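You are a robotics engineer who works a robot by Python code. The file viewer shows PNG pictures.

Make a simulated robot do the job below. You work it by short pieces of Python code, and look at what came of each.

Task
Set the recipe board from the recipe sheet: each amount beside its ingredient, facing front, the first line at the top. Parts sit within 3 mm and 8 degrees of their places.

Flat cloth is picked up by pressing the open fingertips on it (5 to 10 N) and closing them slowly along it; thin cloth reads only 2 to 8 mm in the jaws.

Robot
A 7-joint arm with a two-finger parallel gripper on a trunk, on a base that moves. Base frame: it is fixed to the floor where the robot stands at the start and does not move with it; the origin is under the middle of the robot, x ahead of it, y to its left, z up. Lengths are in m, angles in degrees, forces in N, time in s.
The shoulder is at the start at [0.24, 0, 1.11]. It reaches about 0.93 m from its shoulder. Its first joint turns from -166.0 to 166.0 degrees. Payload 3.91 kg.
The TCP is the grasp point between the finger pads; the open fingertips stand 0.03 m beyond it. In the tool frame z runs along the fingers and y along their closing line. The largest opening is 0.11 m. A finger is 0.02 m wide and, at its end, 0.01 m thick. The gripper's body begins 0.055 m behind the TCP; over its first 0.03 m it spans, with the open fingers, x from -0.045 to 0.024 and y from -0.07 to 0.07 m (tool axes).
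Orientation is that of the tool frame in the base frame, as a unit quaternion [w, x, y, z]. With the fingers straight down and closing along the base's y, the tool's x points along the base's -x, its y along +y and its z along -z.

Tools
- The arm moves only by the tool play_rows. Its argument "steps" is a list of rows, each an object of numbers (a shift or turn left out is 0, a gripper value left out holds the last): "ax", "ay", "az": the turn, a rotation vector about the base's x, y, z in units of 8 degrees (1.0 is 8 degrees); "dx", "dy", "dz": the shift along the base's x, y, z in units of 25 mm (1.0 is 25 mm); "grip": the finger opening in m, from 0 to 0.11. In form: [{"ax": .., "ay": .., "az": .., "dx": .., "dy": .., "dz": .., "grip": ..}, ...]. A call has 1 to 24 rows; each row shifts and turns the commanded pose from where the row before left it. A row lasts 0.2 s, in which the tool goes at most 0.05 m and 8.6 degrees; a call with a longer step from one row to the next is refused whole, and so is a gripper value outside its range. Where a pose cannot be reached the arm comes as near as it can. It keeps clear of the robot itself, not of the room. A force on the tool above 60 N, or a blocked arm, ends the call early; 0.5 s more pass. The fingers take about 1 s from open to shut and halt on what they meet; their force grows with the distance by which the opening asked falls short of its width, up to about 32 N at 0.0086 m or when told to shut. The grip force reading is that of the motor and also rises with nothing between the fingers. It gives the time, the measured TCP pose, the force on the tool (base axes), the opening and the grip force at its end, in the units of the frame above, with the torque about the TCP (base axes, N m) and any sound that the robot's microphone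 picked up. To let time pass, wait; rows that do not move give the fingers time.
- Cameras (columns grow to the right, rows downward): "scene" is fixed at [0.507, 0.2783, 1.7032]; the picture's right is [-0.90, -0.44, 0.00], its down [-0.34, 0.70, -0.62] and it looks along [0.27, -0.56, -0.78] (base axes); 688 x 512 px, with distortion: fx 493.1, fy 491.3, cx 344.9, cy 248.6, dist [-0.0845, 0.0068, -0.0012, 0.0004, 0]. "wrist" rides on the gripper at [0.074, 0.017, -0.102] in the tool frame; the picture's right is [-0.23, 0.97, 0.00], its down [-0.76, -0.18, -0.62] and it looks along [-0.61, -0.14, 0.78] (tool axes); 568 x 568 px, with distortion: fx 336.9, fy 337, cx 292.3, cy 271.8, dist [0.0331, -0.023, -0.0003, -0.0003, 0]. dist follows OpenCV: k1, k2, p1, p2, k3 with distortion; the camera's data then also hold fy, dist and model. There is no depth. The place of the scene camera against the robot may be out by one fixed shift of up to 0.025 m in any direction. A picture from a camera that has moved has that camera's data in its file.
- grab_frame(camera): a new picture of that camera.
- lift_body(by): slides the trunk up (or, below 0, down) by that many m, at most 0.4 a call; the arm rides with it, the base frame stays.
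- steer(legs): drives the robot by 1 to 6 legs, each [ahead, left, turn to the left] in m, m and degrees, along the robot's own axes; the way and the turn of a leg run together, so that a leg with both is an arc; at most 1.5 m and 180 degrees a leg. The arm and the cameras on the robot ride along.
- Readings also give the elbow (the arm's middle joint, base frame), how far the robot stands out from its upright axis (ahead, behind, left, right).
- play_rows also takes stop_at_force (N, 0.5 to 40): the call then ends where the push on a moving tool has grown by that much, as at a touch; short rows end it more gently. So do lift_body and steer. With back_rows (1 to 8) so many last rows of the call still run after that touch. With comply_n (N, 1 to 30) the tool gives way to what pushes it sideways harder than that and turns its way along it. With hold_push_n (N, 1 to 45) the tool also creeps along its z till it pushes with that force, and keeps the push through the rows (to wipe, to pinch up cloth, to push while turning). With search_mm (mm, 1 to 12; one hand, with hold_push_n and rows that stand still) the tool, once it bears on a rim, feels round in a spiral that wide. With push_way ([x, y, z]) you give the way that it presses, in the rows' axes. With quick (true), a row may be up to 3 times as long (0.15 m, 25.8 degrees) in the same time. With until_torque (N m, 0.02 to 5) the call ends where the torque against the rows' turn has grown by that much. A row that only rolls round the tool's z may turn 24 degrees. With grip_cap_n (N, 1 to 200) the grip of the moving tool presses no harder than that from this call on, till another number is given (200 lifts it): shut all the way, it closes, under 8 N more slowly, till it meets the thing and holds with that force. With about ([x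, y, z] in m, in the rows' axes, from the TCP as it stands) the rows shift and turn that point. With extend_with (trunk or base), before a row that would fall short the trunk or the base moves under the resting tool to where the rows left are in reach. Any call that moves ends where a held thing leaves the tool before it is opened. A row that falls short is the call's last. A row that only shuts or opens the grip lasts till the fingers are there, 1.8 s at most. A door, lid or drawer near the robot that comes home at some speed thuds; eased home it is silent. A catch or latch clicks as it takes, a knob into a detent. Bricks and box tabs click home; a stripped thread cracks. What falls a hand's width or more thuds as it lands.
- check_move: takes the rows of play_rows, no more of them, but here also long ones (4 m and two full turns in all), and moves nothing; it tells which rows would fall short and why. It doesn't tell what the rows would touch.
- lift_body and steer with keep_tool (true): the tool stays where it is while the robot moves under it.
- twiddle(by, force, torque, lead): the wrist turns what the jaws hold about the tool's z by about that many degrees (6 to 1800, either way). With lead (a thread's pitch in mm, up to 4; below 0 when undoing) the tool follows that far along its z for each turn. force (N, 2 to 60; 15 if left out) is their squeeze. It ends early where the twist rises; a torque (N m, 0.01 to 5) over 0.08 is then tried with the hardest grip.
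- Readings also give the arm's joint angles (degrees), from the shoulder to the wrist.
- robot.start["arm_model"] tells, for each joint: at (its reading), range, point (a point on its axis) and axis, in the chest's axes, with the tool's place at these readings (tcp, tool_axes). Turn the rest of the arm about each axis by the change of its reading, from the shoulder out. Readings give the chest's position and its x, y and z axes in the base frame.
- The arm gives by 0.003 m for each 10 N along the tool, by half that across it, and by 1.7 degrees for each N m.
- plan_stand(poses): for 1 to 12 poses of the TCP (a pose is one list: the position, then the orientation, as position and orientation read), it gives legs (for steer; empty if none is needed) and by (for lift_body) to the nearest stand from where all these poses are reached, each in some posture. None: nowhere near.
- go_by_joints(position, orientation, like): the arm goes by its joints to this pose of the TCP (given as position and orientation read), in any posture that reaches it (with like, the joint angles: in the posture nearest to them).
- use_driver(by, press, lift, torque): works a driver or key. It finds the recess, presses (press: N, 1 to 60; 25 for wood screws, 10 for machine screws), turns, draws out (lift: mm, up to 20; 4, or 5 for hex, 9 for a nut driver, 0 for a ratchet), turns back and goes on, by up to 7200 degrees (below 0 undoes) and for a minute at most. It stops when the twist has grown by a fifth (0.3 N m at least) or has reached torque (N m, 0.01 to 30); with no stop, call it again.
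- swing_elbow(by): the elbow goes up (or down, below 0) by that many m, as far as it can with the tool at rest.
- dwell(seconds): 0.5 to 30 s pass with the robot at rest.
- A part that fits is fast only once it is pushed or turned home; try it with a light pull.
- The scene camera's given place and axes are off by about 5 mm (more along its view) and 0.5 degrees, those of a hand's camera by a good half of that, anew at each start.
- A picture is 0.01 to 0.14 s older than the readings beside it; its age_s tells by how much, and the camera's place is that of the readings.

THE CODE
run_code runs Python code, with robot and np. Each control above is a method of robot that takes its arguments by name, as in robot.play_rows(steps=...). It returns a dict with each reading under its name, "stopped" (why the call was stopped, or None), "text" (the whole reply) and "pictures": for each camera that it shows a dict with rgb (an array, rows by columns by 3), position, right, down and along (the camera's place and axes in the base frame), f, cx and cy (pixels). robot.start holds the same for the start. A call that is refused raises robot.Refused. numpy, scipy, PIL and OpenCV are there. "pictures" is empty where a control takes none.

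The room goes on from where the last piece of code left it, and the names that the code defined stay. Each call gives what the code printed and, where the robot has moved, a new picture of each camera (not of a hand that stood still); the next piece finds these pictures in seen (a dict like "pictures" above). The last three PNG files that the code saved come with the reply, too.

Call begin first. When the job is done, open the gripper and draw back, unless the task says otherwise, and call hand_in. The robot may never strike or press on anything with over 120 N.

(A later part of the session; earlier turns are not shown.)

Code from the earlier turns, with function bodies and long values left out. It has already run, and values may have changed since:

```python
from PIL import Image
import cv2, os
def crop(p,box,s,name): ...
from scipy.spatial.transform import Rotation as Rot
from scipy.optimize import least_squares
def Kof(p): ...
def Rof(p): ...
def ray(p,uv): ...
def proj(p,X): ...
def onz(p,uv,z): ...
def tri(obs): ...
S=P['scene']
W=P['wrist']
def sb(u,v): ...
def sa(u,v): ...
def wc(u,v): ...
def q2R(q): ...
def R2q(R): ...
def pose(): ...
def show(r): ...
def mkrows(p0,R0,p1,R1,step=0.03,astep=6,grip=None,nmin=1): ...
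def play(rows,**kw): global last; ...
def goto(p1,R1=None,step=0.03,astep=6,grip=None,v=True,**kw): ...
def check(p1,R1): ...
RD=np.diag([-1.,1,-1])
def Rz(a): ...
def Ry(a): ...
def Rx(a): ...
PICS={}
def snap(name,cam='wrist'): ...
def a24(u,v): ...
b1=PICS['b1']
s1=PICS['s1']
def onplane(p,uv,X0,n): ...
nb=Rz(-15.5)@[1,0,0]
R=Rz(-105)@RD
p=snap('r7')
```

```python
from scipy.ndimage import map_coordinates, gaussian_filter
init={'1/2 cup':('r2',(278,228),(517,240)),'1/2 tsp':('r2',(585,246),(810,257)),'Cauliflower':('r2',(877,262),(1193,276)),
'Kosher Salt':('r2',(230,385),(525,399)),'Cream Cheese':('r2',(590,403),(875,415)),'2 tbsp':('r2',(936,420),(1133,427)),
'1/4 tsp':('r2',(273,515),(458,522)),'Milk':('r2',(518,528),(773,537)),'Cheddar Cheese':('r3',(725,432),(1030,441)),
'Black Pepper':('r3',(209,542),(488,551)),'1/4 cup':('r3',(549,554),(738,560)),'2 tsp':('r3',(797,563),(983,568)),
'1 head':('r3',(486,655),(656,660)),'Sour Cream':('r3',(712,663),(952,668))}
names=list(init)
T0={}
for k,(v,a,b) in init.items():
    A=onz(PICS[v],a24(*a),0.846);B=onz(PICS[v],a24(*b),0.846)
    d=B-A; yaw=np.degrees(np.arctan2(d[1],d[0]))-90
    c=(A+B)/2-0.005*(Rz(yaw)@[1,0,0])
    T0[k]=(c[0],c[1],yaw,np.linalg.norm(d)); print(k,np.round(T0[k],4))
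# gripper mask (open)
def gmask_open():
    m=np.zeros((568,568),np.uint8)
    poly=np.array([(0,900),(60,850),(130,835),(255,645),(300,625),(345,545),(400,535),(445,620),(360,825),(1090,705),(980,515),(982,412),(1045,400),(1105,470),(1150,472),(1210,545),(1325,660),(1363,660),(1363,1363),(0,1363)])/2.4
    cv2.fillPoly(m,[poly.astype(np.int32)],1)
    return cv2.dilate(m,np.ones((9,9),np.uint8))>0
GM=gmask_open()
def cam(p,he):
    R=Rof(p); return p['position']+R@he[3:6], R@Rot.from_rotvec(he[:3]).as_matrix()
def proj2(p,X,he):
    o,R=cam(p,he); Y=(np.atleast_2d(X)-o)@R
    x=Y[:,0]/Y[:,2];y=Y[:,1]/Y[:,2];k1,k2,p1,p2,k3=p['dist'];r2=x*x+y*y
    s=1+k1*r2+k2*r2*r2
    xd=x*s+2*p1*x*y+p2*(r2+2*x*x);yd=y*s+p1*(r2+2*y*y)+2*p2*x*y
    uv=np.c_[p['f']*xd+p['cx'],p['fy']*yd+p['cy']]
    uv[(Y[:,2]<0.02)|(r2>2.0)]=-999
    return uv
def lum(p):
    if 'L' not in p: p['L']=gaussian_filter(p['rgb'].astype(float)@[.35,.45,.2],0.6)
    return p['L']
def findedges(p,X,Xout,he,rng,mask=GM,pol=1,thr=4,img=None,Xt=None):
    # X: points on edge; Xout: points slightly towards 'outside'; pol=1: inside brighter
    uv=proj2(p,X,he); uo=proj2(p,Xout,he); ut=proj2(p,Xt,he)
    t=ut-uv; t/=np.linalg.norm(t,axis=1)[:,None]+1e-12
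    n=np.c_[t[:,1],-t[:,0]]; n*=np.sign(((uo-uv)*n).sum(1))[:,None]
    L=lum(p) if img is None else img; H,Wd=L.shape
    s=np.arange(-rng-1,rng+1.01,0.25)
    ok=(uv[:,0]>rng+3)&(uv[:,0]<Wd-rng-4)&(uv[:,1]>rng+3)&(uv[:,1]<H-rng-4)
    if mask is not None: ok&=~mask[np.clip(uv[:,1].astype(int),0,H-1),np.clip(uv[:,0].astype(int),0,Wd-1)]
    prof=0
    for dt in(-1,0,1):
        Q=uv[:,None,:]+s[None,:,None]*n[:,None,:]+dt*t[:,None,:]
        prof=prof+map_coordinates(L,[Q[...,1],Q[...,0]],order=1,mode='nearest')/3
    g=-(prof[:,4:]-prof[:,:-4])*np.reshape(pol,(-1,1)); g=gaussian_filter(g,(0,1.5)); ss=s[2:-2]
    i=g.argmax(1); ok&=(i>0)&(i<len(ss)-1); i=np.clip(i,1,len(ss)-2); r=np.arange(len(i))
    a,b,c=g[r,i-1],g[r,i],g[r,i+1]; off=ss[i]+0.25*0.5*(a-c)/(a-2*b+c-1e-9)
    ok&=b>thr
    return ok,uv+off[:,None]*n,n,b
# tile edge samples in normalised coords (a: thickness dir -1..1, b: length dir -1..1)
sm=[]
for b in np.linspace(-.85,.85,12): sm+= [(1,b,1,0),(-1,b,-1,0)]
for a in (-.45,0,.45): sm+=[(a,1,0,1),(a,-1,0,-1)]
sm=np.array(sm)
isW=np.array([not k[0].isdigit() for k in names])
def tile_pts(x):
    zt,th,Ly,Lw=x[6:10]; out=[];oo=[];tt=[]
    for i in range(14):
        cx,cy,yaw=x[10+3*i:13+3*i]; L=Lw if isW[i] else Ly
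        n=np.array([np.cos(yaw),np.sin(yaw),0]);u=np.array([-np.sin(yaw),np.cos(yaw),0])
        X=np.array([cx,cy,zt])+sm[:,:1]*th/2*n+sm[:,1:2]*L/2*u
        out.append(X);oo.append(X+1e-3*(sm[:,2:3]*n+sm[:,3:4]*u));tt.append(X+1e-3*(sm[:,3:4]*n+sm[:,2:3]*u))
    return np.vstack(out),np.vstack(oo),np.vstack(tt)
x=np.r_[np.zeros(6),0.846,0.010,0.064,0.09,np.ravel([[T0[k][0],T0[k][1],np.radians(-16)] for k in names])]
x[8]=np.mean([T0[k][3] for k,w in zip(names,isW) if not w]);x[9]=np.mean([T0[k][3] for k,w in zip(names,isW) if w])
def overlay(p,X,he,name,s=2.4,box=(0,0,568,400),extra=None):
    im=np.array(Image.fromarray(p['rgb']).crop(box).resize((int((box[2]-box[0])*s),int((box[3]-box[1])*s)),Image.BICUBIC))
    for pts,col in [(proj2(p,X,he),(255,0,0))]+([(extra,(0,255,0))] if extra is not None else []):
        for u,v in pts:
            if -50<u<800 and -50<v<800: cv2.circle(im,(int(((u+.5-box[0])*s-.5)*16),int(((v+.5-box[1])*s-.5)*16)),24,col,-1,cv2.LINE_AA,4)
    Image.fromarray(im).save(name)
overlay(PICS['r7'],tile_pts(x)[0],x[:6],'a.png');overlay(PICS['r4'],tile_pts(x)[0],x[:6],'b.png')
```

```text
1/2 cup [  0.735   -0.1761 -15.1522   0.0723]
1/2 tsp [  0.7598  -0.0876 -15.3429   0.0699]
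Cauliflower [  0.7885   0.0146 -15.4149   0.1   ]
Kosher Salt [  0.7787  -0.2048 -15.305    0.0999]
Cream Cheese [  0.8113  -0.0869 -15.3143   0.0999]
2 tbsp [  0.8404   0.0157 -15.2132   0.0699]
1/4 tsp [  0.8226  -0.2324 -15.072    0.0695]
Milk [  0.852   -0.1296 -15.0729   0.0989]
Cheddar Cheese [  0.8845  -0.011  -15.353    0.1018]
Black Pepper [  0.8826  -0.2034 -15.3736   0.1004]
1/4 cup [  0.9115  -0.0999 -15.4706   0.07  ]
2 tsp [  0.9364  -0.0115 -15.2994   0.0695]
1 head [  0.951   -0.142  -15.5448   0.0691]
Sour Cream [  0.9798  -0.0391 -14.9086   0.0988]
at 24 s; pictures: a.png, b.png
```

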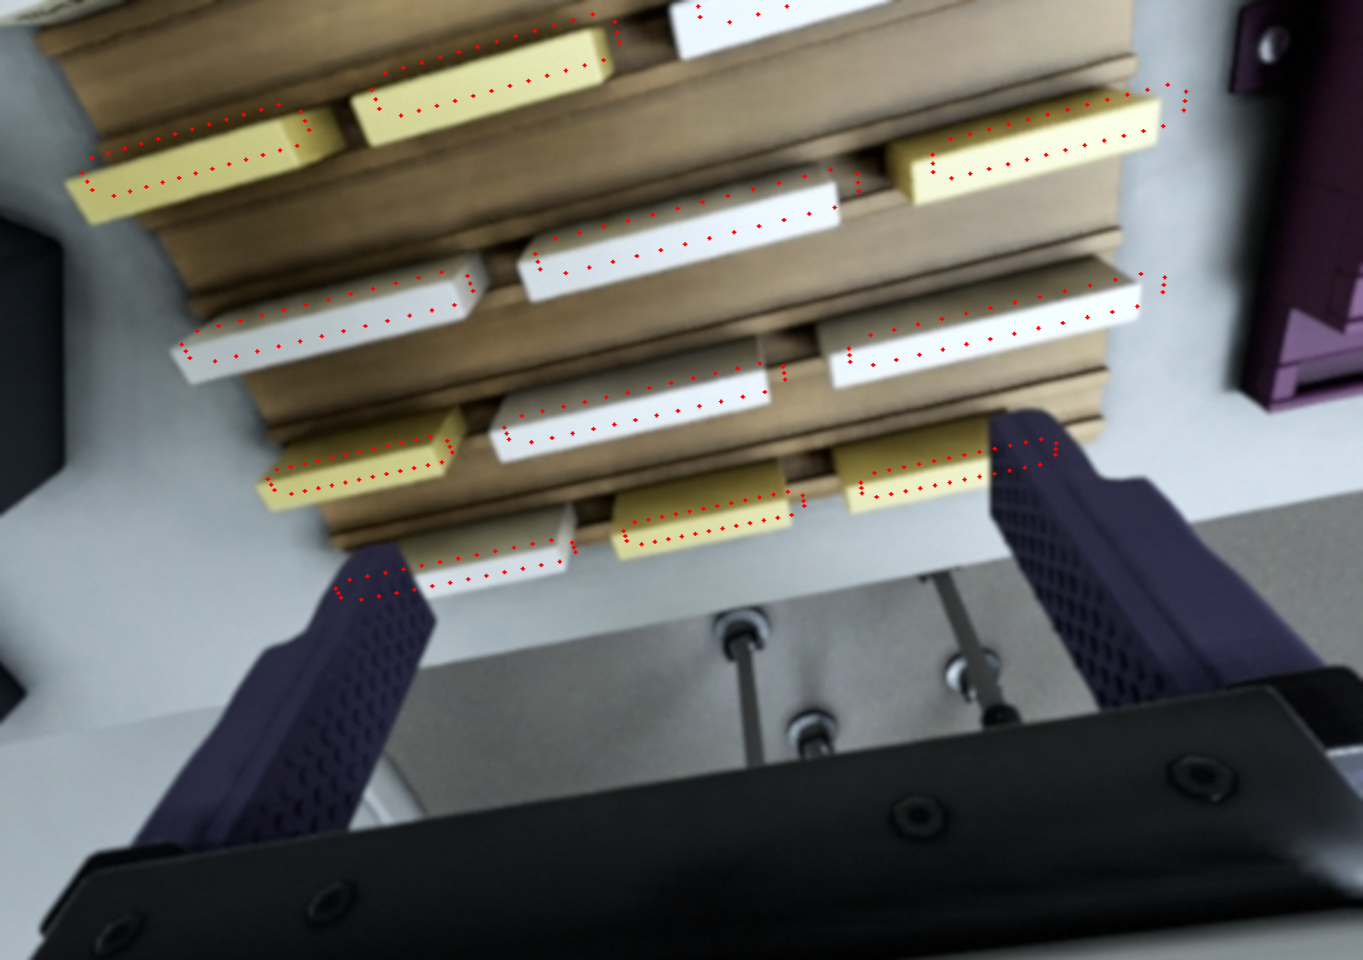

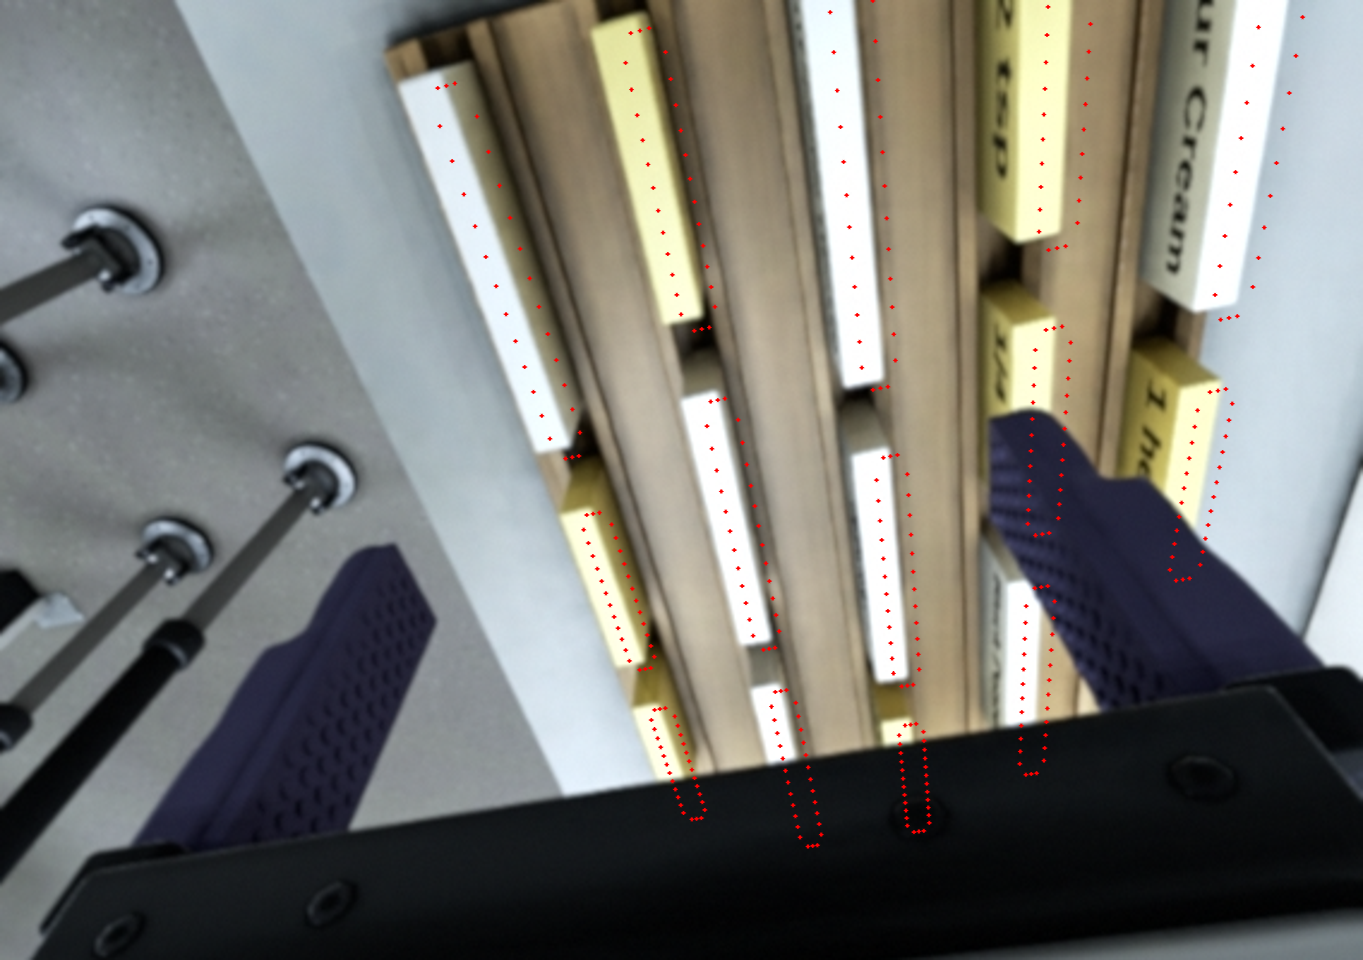

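```python
def corner(x,k,a,b):
    i=names.index(k);zt,th,Ly,Lw=x[6:10];cx,cy,yaw=x[10+3*i:13+3*i];L=Lw if isW[i] else Ly
    return np.array([cx,cy,zt])+a*th/2*np.array([np.cos(yaw),np.sin(yaw),0])+b*L/2*np.array([-np.sin(yaw),np.cos(yaw),0])
man=[]
for k,(v,a,b) in init.items(): man+=[(v,k,1,-1,a),(v,k,1,1,b)]
man+=[('r7','2 tsp',-1,1,(90,224)),('r7','2 tsp',1,1,(66,183)),('r7','1/4 cup',-1,1,(368,146)),('r7','Milk',-1,1,(531,302)),('r7','Milk',-1,-1,(840,222)),('r7','1/4 tsp',-1,-1,(1157,143)),('r7','1/4 tsp',1,-1,(1160,99)),('r7','Kosher Salt',-1,-1,(1139,318)),('r7','2 tbsp',-1,1,(271,511)),('r7','1/2 tsp',-1,1,(621,560)),
('r4','Cauliflower',-1,1,(398,83)),('r4','Cauliflower',-1,-1,(534,453)),('r4','2 tbsp',-1,1,(593,25)),('r4','2 tbsp',-1,-1,(665,325)),('r4','2 tbsp',1,-1,(702,318)),('r4','Milk',1,-1,(908,680)),('r4','2 tsp',1,-1,(1060,233)),('r4','Sour Cream',1,-1,(1236,302)),('r4','1 head',1,1,(1220,377)),
('r1','Cauliflower',1,1,(1062,398)),('r1','1/2 cup',1,-1,(271,390)),('r1','Sour Cream',1,1,(924,711)),('s1','1 head',1,-1,(645,405)),('s1','2 tbsp',1,1,(1098,135)),('s1','Kosher Salt',1,-1,(330,132))]
x0=x.copy(); x0[12::3]=np.radians(-15.3)
def resm(x):
    r=[proj2(PICS[v],corner(x,k,a,b),x[:6])[0]-a24(*uv) for v,k,a,b,uv in man]
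    return np.r_[np.ravel(r),x[:3]/0.01,x[3:6]/0.004,(x[12::3]-x0[12::3])/0.003]
x=least_squares(resm,x0,loss='soft_l1',x_scale=1e-3).x
print(x[:10],np.std(resm(x)))
rviews=['r1','r2','r3','r4','r5','r6','r7','b6','s1','b1']
def fit_tiles(x,rng):
    X,Xo,Xt=tile_pts(x); D={}
    for v in rviews:
        ok,e,n,b=findedges(PICS[v],X,Xo,x[:6],rng,Xt=Xt); D[v]=(ok,e[ok],n[ok])
    def res(x,split=False):
        X=tile_pts(x)[0]
        r=[((proj2(PICS[v],X[D[v][0]],x[:6])-D[v][1])*D[v][2]).sum(1) for v in rviews]
        return r if split else np.concatenate(r+[x[:3]/0.01,x[3:6]/0.004])
    s=least_squares(res,x,loss='cauchy',f_scale=0.4,x_scale=1e-3)
    print(' '.join('%s:%d/%.2f'%(v,len(r),np.median(abs(r))) for v,r in zip(rviews,res(s.x,True))))
    return s.x
for rng in (4,3,2): x=fit_tiles(x,rng); print(np.degrees(x[:3]),x[3:6]*1000,x[6:10])
Rr=Rz(np.degrees(np.median(x[12::3])))
for i,k in enumerate(names): print(k,x[10+3*i:12+3*i],np.degrees(x[12+3*i]).round(2),(np.r_[x[10+3*i:12+3*i],0]@Rr)[:2])
overlay(PICS['r7'],tile_pts(x)[0],x[:6],'a.png');overlay(PICS['r4'],tile_pts(x)[0],x[:6],'b.png');overlay(PICS['r3'],tile_pts(x)[0],x[:6],'c.png')
```

```text
[ 0.0036 -0.0017  0.0019  0.0034  0.0008 -0.0025  0.8464  0.0118  0.0706  0.1001] 0.6665485211258376
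r1:368/0.21 r2:351/0.26 r3:344/0.21 r4:277/0.87 r5:207/1.94 r6:324/1.93 r7:308/0.31 b6:153/0.35 s1:324/0.21 b1:166/0.40
[-0.1784  0.4523 -0.0908] [ 0.6625 -0.3068 -4.4724] [0.8488 0.0123 0.0699 0.1   ]
r1:369/0.19 r2:355/0.24 r3:348/0.21 r4:269/0.82 r5:178/1.45 r6:320/1.96 r7:311/0.32 b6:150/0.32 s1:324/0.21 b1:174/0.27
[-0.2256  0.469  -0.1007] [ 0.601  -0.3982 -4.7244] [0.8491 0.0123 0.0699 0.0999]
r1:374/0.18 r2:355/0.24 r3:348/0.18 r4:257/0.81 r5:115/1.23 r6:203/1.64 r7:312/0.25 b6:153/0.32 s1:325/0.20 b1:182/0.19
[-0.2333  0.5047 -0.1008] [ 0.421  -0.5123 -4.6329] [0.8491 0.0123 0.0699 0.0999]
1/2 cup [ 0.7332 -0.1735] -15.27 [0.753  0.0258]
1/2 tsp [ 0.7575 -0.0848] -15.28 [0.7531 0.1178]
Cauliflower [0.7858 0.0179] -15.36 [0.7533 0.2243]
Kosher Salt [ 0.7775 -0.2011] -15.29 [0.803  0.0108]
Cream Cheese [ 0.8097 -0.0834] -15.21 [0.8031 0.1329]
2 tbsp [0.838  0.0194] -15.19 [0.8033 0.2395]
1/4 tsp [ 0.8215 -0.2288] -15.14 [ 0.8528 -0.0043]
Milk [ 0.8501 -0.1255] -15.38 [0.8531 0.1029]
Cheddar Cheese [ 0.8824 -0.0082] -15.27 [0.8534 0.2245]
Black Pepper [ 0.8817 -0.1983] -15.35 [0.9028 0.041 ]
1/4 cup [ 0.9101 -0.0954] -15.19 [0.9031 0.1477]
2 tsp [ 0.9346 -0.007 ] -15.07 [0.9034 0.2395]
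1 head [ 0.9502 -0.1382] -15.58 [0.9531 0.117 ]
Sour Cream [ 0.9789 -0.0355] -15.03 [0.9537 0.2236]
at 24 s; pictures: a.png, b.png, c.png
```

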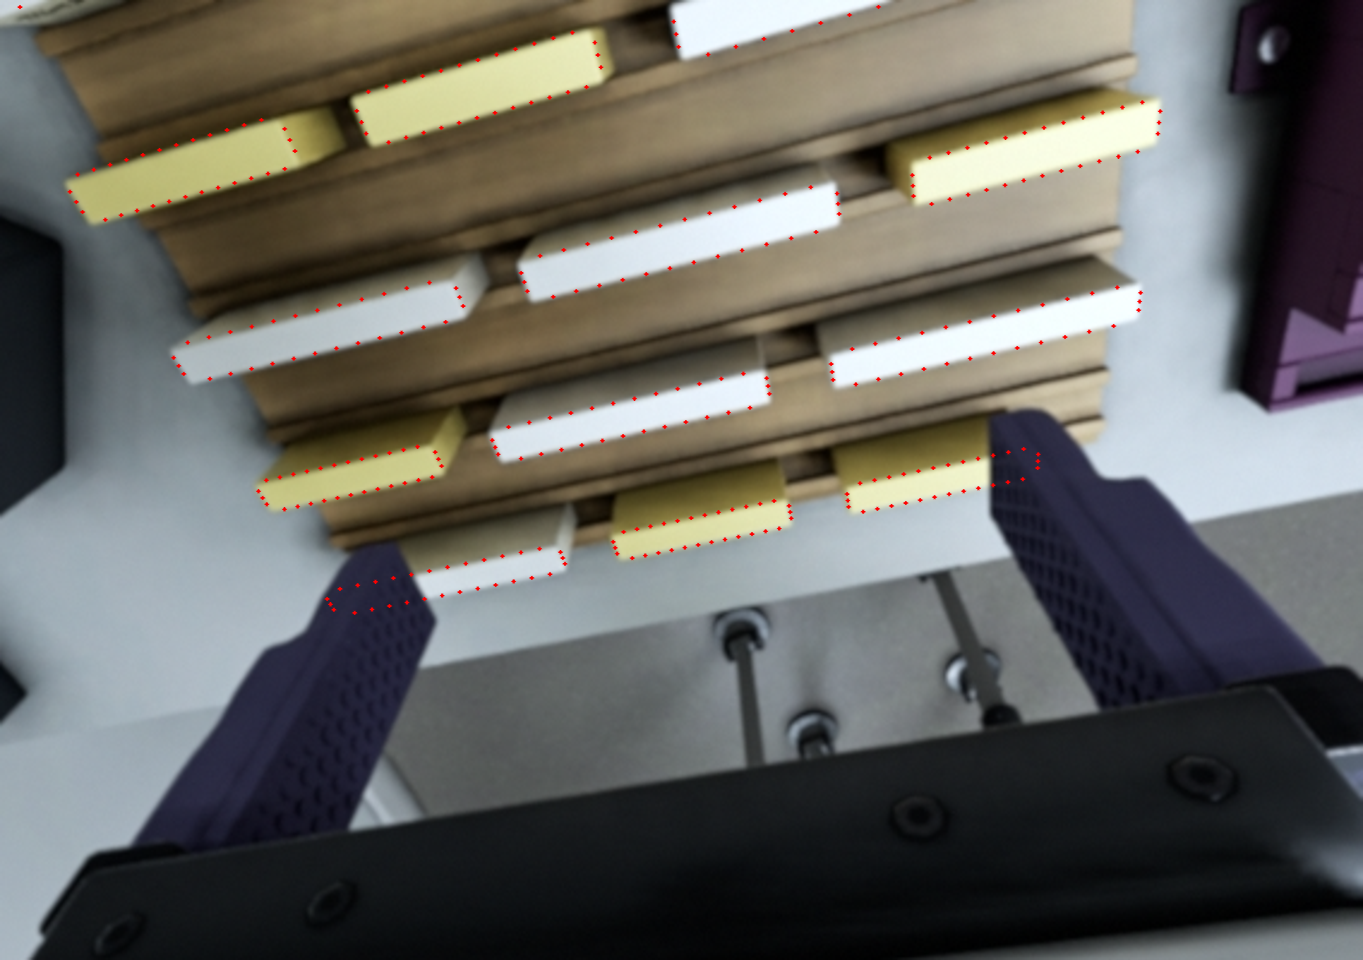

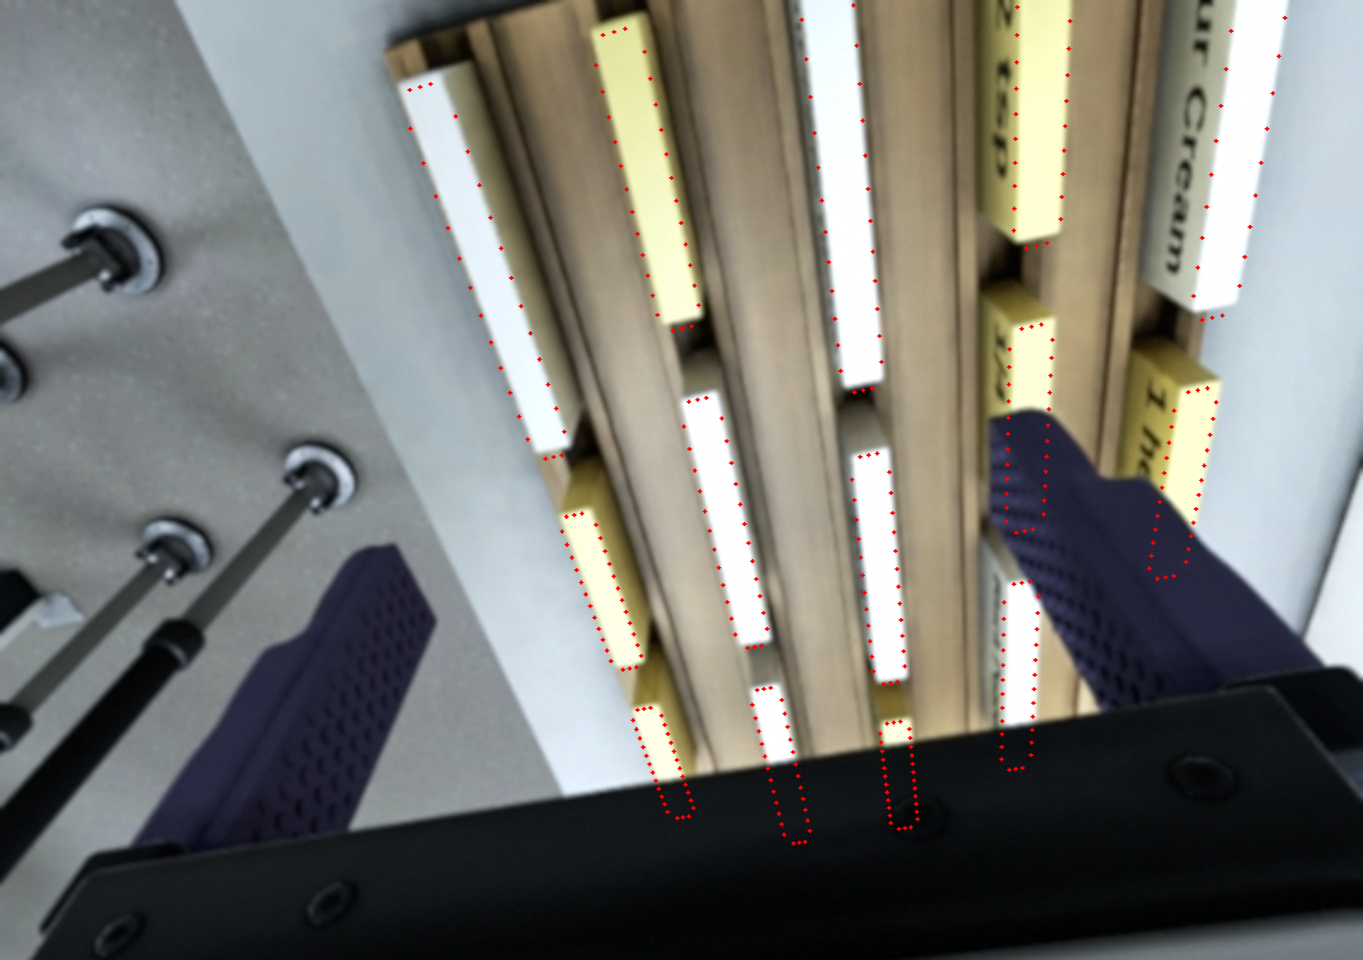

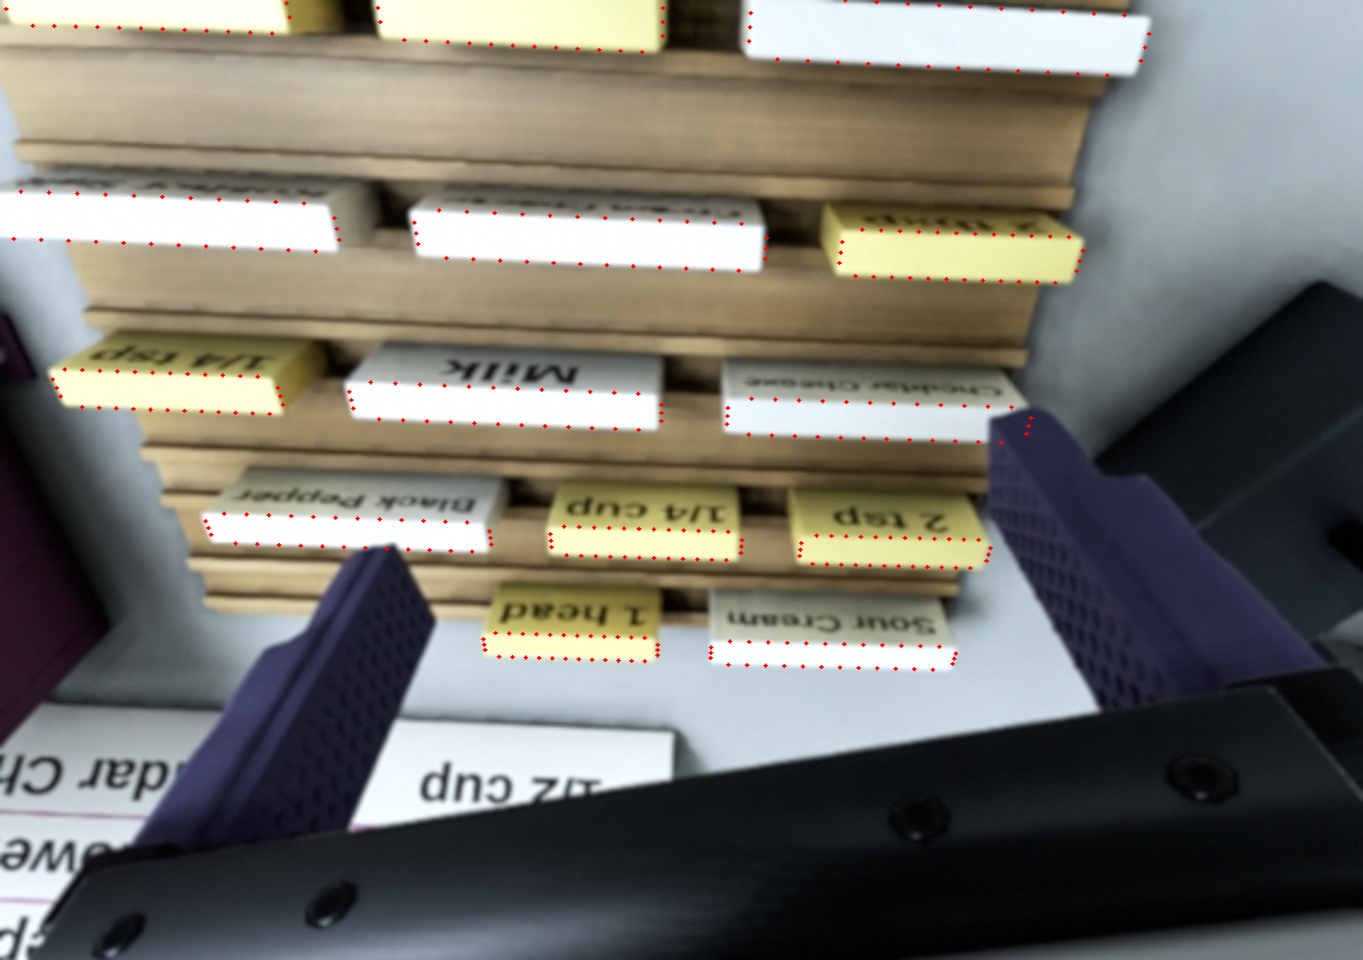

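```python
def fit_tiles2(x,dv,rng,sr=0.003,st=0.001):
    X,Xo,Xt=tile_pts(x); D={}
    for j,v in enumerate(rviews):
        ok,e,n,b=findedges(PICS[v],X,Xo,x[:6]+dv[j],rng,Xt=Xt); D[v]=(ok,e[ok],n[ok])
    N=len(x)
    def res(y,split=False):
        x=y[:N];dv=y[N:].reshape(-1,6)
        X=tile_pts(x)[0]
        r=[((proj2(PICS[v],X[D[v][0]],x[:6]+dv[j])-D[v][1])*D[v][2]).sum(1) for j,v in enumerate(rviews)]
        if split: return r
        r=np.concatenate(r); r=np.sign(r)*np.sqrt(np.log1p((r/0.5)**2))*0.5/0.5
        return np.concatenate([r,x[:3]/0.006,x[3:6]/0.003,(dv[:,:3]/sr).ravel(),(dv[:,3:]/st).ravel()])
    s=least_squares(res,np.r_[x,dv.ravel()],x_scale=1e-3,max_nfev=25)
    print(' '.join('%s:%d/%.2f'%(v,len(r),np.median(abs(r))) for v,r in zip(rviews,res(s.x,True))))
    return s.x[:N],s.x[N:].reshape(-1,6)
dv=np.zeros((len(rviews),6))
for rng in (4,3,2): x,dv=fit_tiles2(x,dv,rng); print(np.degrees(x[:3]),x[3:6]*1000,x[6:10])
for v,d in zip(rviews,dv):
    R=Rof(PICS[v]); print(v,'rot(base)',np.degrees(R@d[:3]).round(2),'t(base)',(R@d[3:]*1000).round(2))
Rr=Rz(np.degrees(np.median(x[12::3])))
for i,k in enumerate(names): print(k,x[10+3*i:12+3*i],np.degrees(x[12+3*i]).round(2),(np.r_[x[10+3*i:12+3*i],0]@Rr)[:2])
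for v in rviews:
    p=PICS[v]; print(v,(p['position']-p['tcp'])@p['Rt'],np.degrees(Rot.from_matrix(p['Rt'].T@Rof(p)).as_rotvec()).round(2))
```

```text
r1:373/0.19 r2:348/0.22 r3:346/0.12 r4:272/0.22 r5:199/0.21 r6:321/0.10 r7:309/0.13 b6:143/0.17 s1:323/0.13 b1:167/0.18
[-0.176   0.2711 -0.1312] [ 1.9989  0.1997 -4.7806] [0.8486 0.0122 0.07   0.1003]
r1:371/0.19 r2:358/0.22 r3:347/0.12 r4:278/0.22 r5:212/0.21 r6:330/0.11 r7:310/0.12 b6:150/0.16 s1:324/0.12 b1:178/0.18
[-0.1655  0.2777 -0.1545] [ 2.0401  0.2396 -4.6983] [0.8486 0.0122 0.07   0.1003]
r1:375/0.19 r2:354/0.22 r3:352/0.11 r4:274/0.21 r5:215/0.20 r6:327/0.11 r7:312/0.12 b6:151/0.16 s1:324/0.12 b1:184/0.18
[-0.1658  0.2844 -0.1568] [ 2.0136  0.2291 -4.6841] [0.8486 0.0122 0.07   0.1002]
r1 rot(base) [0.11 0.06 0.02] t(base) [0.03 0.02 0.25]
r2 rot(base) [0.06 0.02 0.07] t(base) [ 0.03 -0.19 -0.31]
r3 rot(base) [0.01 0.05 0.07] t(base) [ 0.5   0.7  -0.49]
r4 rot(base) [ 0.03  0.05 -0.04] t(base) [-0.48 -0.62 -0.24]
r5 rot(base) [-0.02 -0.04 -0.02] t(base) [ 0.44 -1.04  0.84]
r6 rot(base) [0.09 0.07 0.02] t(base) [-0.54  0.66  0.13]
r7 rot(base) [ 0.03  0.02 -0.11] t(base) [ 1.02 -0.09 -0.68]
b6 rot(base) [-0.02  0.08  0.09] t(base) [0.2  0.23 0.81]
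s1 rot(base) [-0.04 -0.05 -0.01] t(base) [-0.35 -0.06 -0.45]
b1 rot(base) [ 0.09 -0.05  0.02] t(base) [-0.84  0.38  0.14]
1/2 cup [ 0.7335 -0.1733] -15.3 [0.7533 0.0263]
1/2 tsp [ 0.7579 -0.0845] -15.28 [0.7534 0.1184]
Cauliflower [0.7864 0.0188] -15.29 [0.7536 0.2256]
Kosher Salt [ 0.7778 -0.201 ] -15.34 [0.8033 0.0112]
Cream Cheese [ 0.8102 -0.0833] -15.3 [0.8035 0.1334]
2 tbsp [0.8386 0.02  ] -15.16 [0.8036 0.2405]
1/4 tsp [ 0.8221 -0.2288] -15.17 [ 0.8533 -0.0038]
Milk [ 0.8505 -0.1255] -15.28 [0.8535 0.1032]
Cheddar Cheese [ 0.8829 -0.0078] -15.3 [0.8537 0.2253]
Black Pepper [ 0.8824 -0.1986] -15.34 [0.9035 0.0412]
1/4 cup [ 0.9108 -0.0954] -15.26 [0.9037 0.1482]
2 tsp [ 0.9352 -0.0067] -15.3 [0.9038 0.2401]
1 head [ 0.9509 -0.1377] -15.34 [0.9536 0.1179]
Sour Cream [ 0.9793 -0.0345] -15.18 [0.9538 0.2251]
r1 [ 0.0727  0.0171 -0.1018] [-27.17 -34.61  98.77]
r2 [ 0.0745  0.0168 -0.1017] [-27.43 -34.53  98.8 ]
r3 [ 0.0754  0.0168 -0.103 ] [-27.58 -34.61  98.71]
r4 [ 0.0746  0.0171 -0.1014] [-27.6  -34.36  98.59]
r5 [ 0.0755  0.0152 -0.1002] [-27.41 -34.47  98.52]
r6 [ 0.074   0.0175 -0.1016] [-27.44 -34.37  98.89]
r7 [ 0.0722  0.0179 -0.102 ] [-27.45 -34.67  98.61]
b6 [ 0.0731  0.0184 -0.1013] [-27.29 -34.49  98.77]
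s1 [ 0.0742  0.0162 -0.1045] [-27.46 -34.53  98.79]
b1 [ 0.0726  0.0163 -0.1014] [-27.11 -34.47  98.71]
at 24 s; pictures: none, as the robot has not moved
```

```python
def camrel(r):
    p=r['pictures']['wrist']; Rt=q2R(r['orientation']); return (p['position']-np.array(r['position']))@Rt
r=robot.grab_frame(camera='wrist'); print(r['text'], r.keys())
R=Rz(-105.3)@RD
r=goto([0.83,-0.08,0.97],R)
print({k:v['position'] for k,v in r['pictures'].items()})
for i in range(3):
    r=robot.grab_frame(camera='wrist'); p=r['pictures']['wrist']; print(r.get('time_s'),r.get('position'),p['position'],p['along'],p['age_s'])
for i in range(3):
    last=robot.dwell(seconds=0.5); show(last); print(last['orientation'])
    r=robot.grab_frame(camera='wrist'); p=r['pictures']['wrist']; print(r.get('time_s'),r.get('position'),p['position'],p['along'],p['age_s'])
```

```text
taken dict_keys(['stopped', 'text', 'taken', 'pictures'])
t 27.5 pos [0.8286, -0.0788, 0.9718] F [0.3, -0.8, -0.4] gap 0.1098 gf 0.1 J [47.7, 98.9, -91.0, 79.5, -81.0, 90.9, -43.4] elb [0.5076, -0.2411, 1.167] chest [0.1398, 0.0002, 1.1111] stopped None
   err mm [-1.4  1.2  1.8] deg [-0.21  0.27  0.44]
{}
None None [ 0.8658 -0.0128  1.0724] [-0.2963 -0.5526 -0.779 ] 0.045
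None None [ 0.8658 -0.0128  1.0724] [-0.2963 -0.5526 -0.779 ] 0.045
None None [ 0.8658 -0.0128  1.0724] [-0.2963 -0.5526 -0.779 ] 0.045
t 28.0 pos [0.8285, -0.079, 0.9717] F [0.4, -0.8, 0.6] gap 0.1098 gf 0.1 J [47.7, 98.9, -91.0, 79.5, -81.0, 90.9, -43.3] elb [0.5076, -0.2411, 1.167] chest [0.1398, 0.0002, 1.1111] stopped None
[0.0, 0.793, 0.61, -0.003]
None None [ 0.8657 -0.0119  1.0712] [-0.2965 -0.5516 -0.7796] 0.023
t 28.5 pos [0.8285, -0.079, 0.9717] F [-0.1, 0.3, -0.6] gap 0.1098 gf 0.1 J [47.7, 98.9, -91.0, 79.5, -81.0, 90.9, -43.3] elb [0.5076, -0.2411, 1.167] chest [0.1398, 0.0002, 1.1111] stopped None
[0.0, 0.793, 0.609, -0.003]
None None [ 0.8658 -0.0119  1.0712] [-0.2968 -0.5514 -0.7796] 0.034
t 29.0 pos [0.8285, -0.079, 0.9717] F [-0.2, -0.5, -0.6] gap 0.1098 gf 0.1 J [47.7, 98.9, -91.0, 79.5, -81.0, 90.9, -43.3] elb [0.5076, -0.2411, 1.167] chest [0.1398, 0.0002, 1.1111] stopped None
[0.0, 0.793, 0.609, -0.003]
None None [ 0.8658 -0.0119  1.0712] [-0.2968 -0.5514 -0.7796] 0.046
at 29 s; pictures: scene, wrist
```

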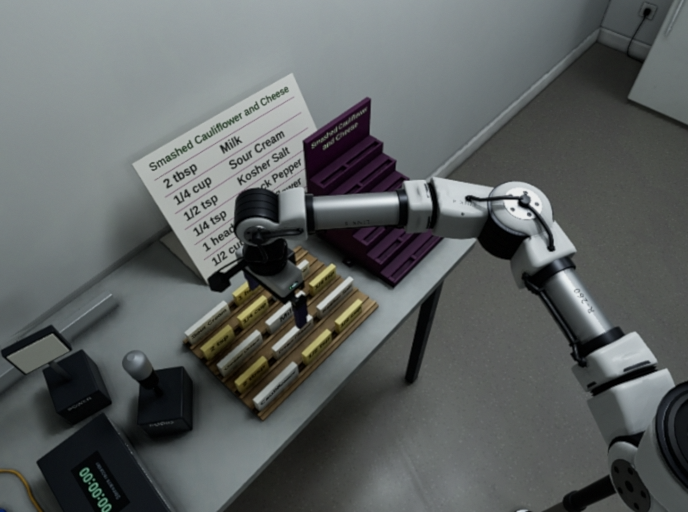

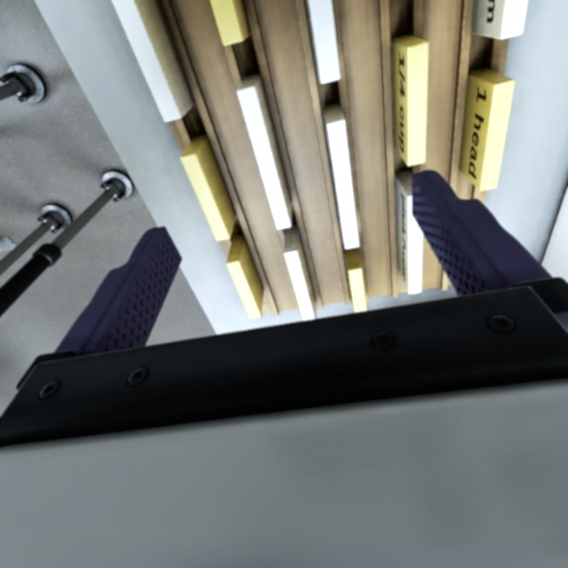

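```python
crop(PICS['b5'],(350,20,568,230),5.5,'a.png')
crop(PICS['b4'],(370,60,568,230),6,'b.png')
crop(PICS['b2'],(280,0,568,230),4.5,'c.png')
he=x[:6].copy()
def ray2(p,uv,he):
    n=cv2.undistortPoints(np.array([[uv]],float),Kof(p),np.array(p['dist']))[0,0]
    o,R=cam(p,he); d=R@np.array([n[0],n[1],1.]); return o,d/np.linalg.norm(d)
def tri2(obs):
    A=np.zeros((3,3));b=np.zeros(3)
    for p,uv in obs:
        o,d=ray2(p,uv,he);M=np.eye(3)-np.outer(d,d);A+=M;b+=M@o
    X=np.linalg.solve(A,b)
    return X,X@Rz(-15.3),[np.round(proj2(p,X,he)[0]-uv,1) for p,uv in obs]
g=PICS
print('s0 FL',tri2([(g['b1'],a24(889,17)),(g['b4'],a24(526,254)),(g['b5'],a24(609,208)),(g['b6'],a24(682,618)),(g['r7'],a24(1270,409))]))
print('s0 FR',tri2([(g['b1'],a24(363,53)),(g['b4'],a24(633,597)),(g['b5'],a24(722,657)),(g['b2'],a24(480,353)),(g['b3'],a24(628,460))]))
print('s3 FL',tri2([(g['b1'],a24(888,440)),(g['b4'],a24(803,240)),(g['b5'],a24(1078,155)),(g['b2'],a24(1000,130))]))
print('s3 FR',tri2([(g['b1'],a24(430,470)),(g['b4'],a24(853,660)),(g['b2'],a24(685,565)),(g['b3'],a24(882,497))]))
print('s5 FL',tri2([(g['b1'],a24(886,668)),(g['b4'],a24(1107,220)),(g['b2'],a24(1248,322))]))
print('s5 BL',tri2([(g['b1'],a24(876,714)),(g['b4'],a24(1257,189)),(g['s1'],a24(283,627))]))
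```

```text
s0 FL (array([ 0.6856, -0.2956,  0.8205]), array([ 0.7393, -0.1042,  0.8205]), [array([1. , 0.8]), array([-0.2, -0.4]), array([0.4, 3.1]), array([-0.6,  0.2]), array([-1.4, -0.6])])
s0 FR (array([ 0.6335, -0.4822,  0.8222]), array([ 0.7383, -0.298 ,  0.8222]), [array([ 0.8, -1. ]), array([ 0.5, -0. ]), array([0.4, 0.4]), array([-0.4,  0.4]), array([-0.3, -0.2])])
s3 FL (array([ 0.8011, -0.3265,  0.911 ]), array([ 0.8589, -0.1036,  0.911 ]), [array([ 1.5, -0.3]), array([ 1.1, -1.7]), array([-0.5,  3.4]), array([-1.4,  0.8])])
s3 FR (array([ 0.7487, -0.5143,  0.9125]), array([ 0.8579, -0.2985,  0.9125]), [array([0.4, 0.4]), array([ 0.7, -0.5]), array([-1. ,  0.1]), array([-0.3,  0.1])])
s5 FL (array([ 0.8771, -0.3482,  0.9729]), array([ 0.9379, -0.1044,  0.9729]), [array([ 1.7, -0.9]), array([1.1, 0.9]), array([-1.3,  1.7])])
s5 BL (array([ 0.916 , -0.359 ,  0.9721]), array([ 0.9783, -0.1045,  0.9721]), [array([ 0.5, -1. ]), array([ 1.9, -0.7]), array([-1. ,  0.3])])
at 29 s; pictures: a.png, b.png, c.png
```

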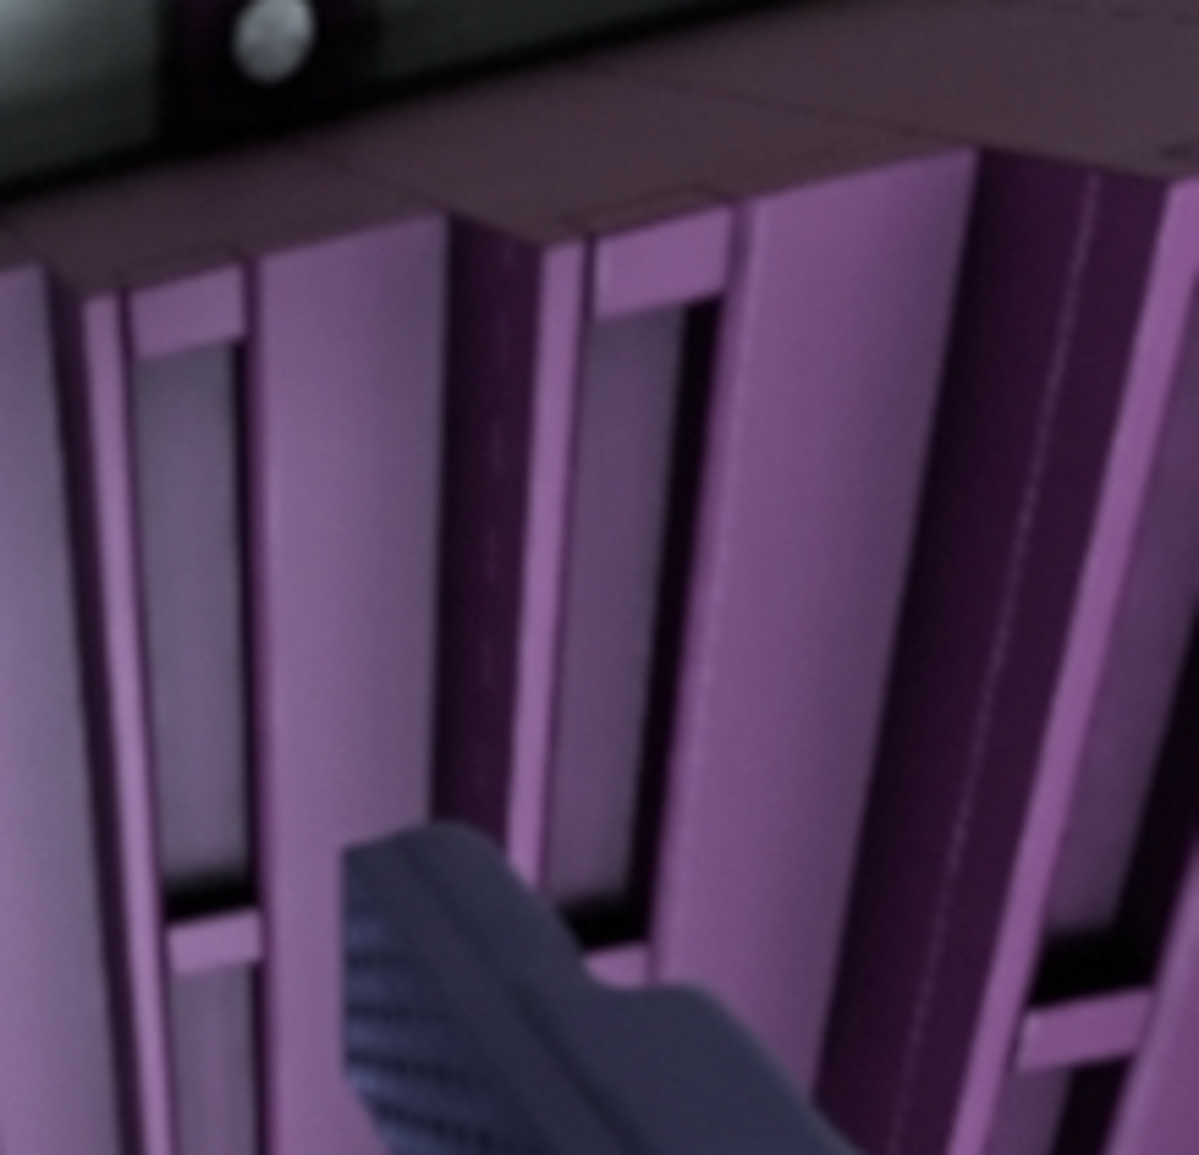

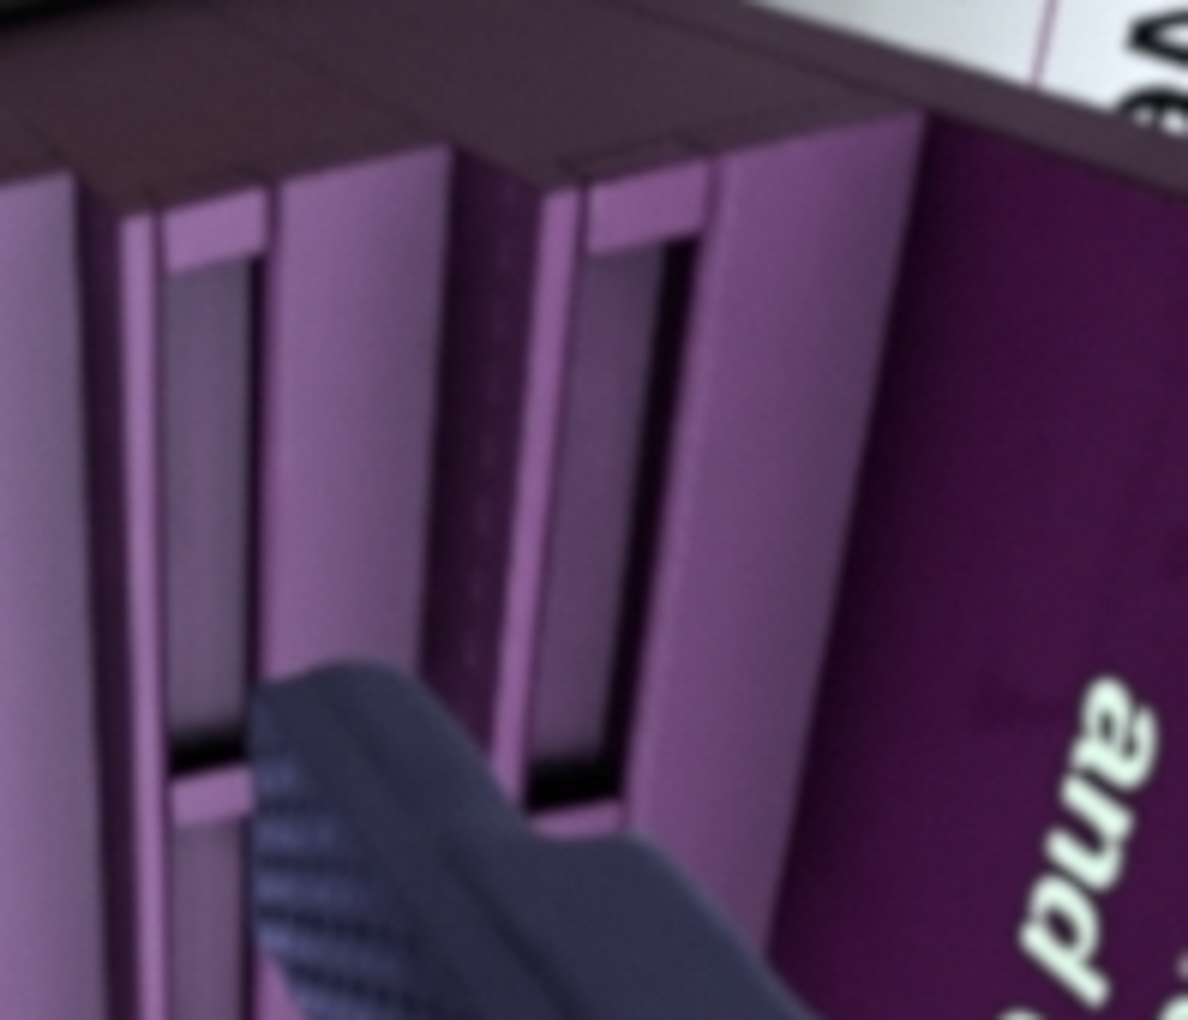

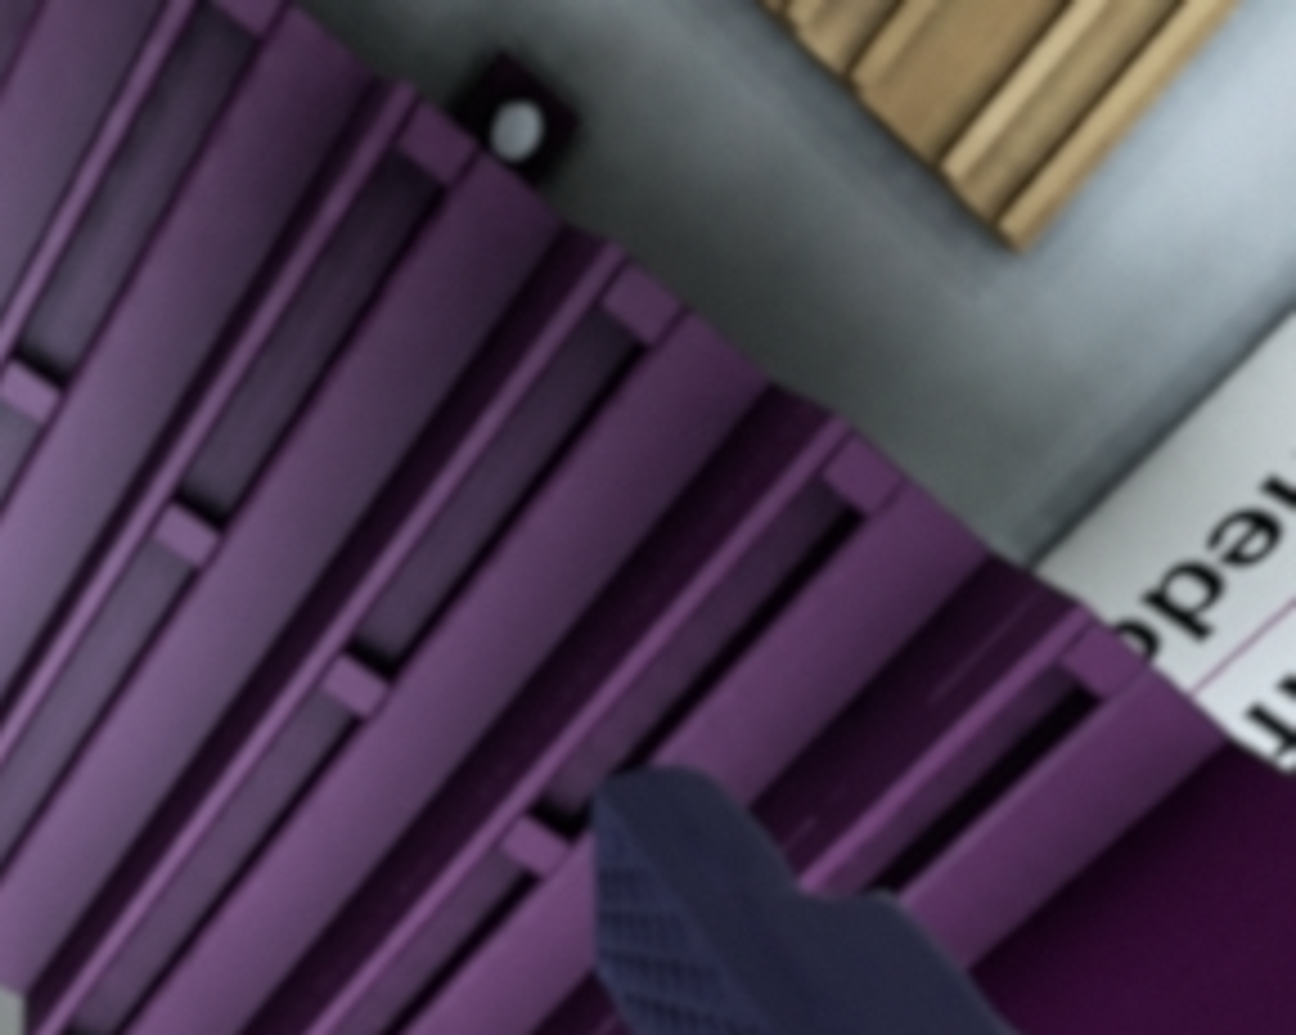

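```python
YAW=-15.3; RT=Rz(YAW)
def TB(n,u,z): return RT@np.array([n,u,z])
def rect(p,h,z,n0,n1,u0,u1,s=5000):
    nn=np.arange(n1,n0,-1/s);uu=np.arange(u1,u0,-1/s);N,U=np.meshgrid(nn,uu,indexing='ij')
    X=np.c_[N.ravel(),U.ravel(),np.full(N.size,z)]@RT.T
    uv=proj2(p,X,h).astype(np.float32)
    return cv2.remap(p['rgb'],uv[:,0].reshape(N.shape),uv[:,1].reshape(N.shape),cv2.INTER_CUBIC)
ims=[]
for v,k in (('b5',1),('b5',2),('b4',3),('b3',3),('b1',1)):
    im=rect(PICS[v],he,0.8212+0.03*k,0.7388+0.04*k-0.005,0.7388+0.04*k+0.035,-0.31,-0.09,6000).copy()
    im=np.clip(im*1.5,0,255).astype(np.uint8)
    for i in range(23): cv2.line(im,(i*60,0),(i*60,10),(255,255,0),1)
    for i in range(8): cv2.line(im,(0,i*30),(15,i*30),(255,255,0),1)
    ims.append(im[:240,:1320])
Image.fromarray(np.vstack(ims)).save('a.png')
```

```text
at 29 s; pictures: a.png
```

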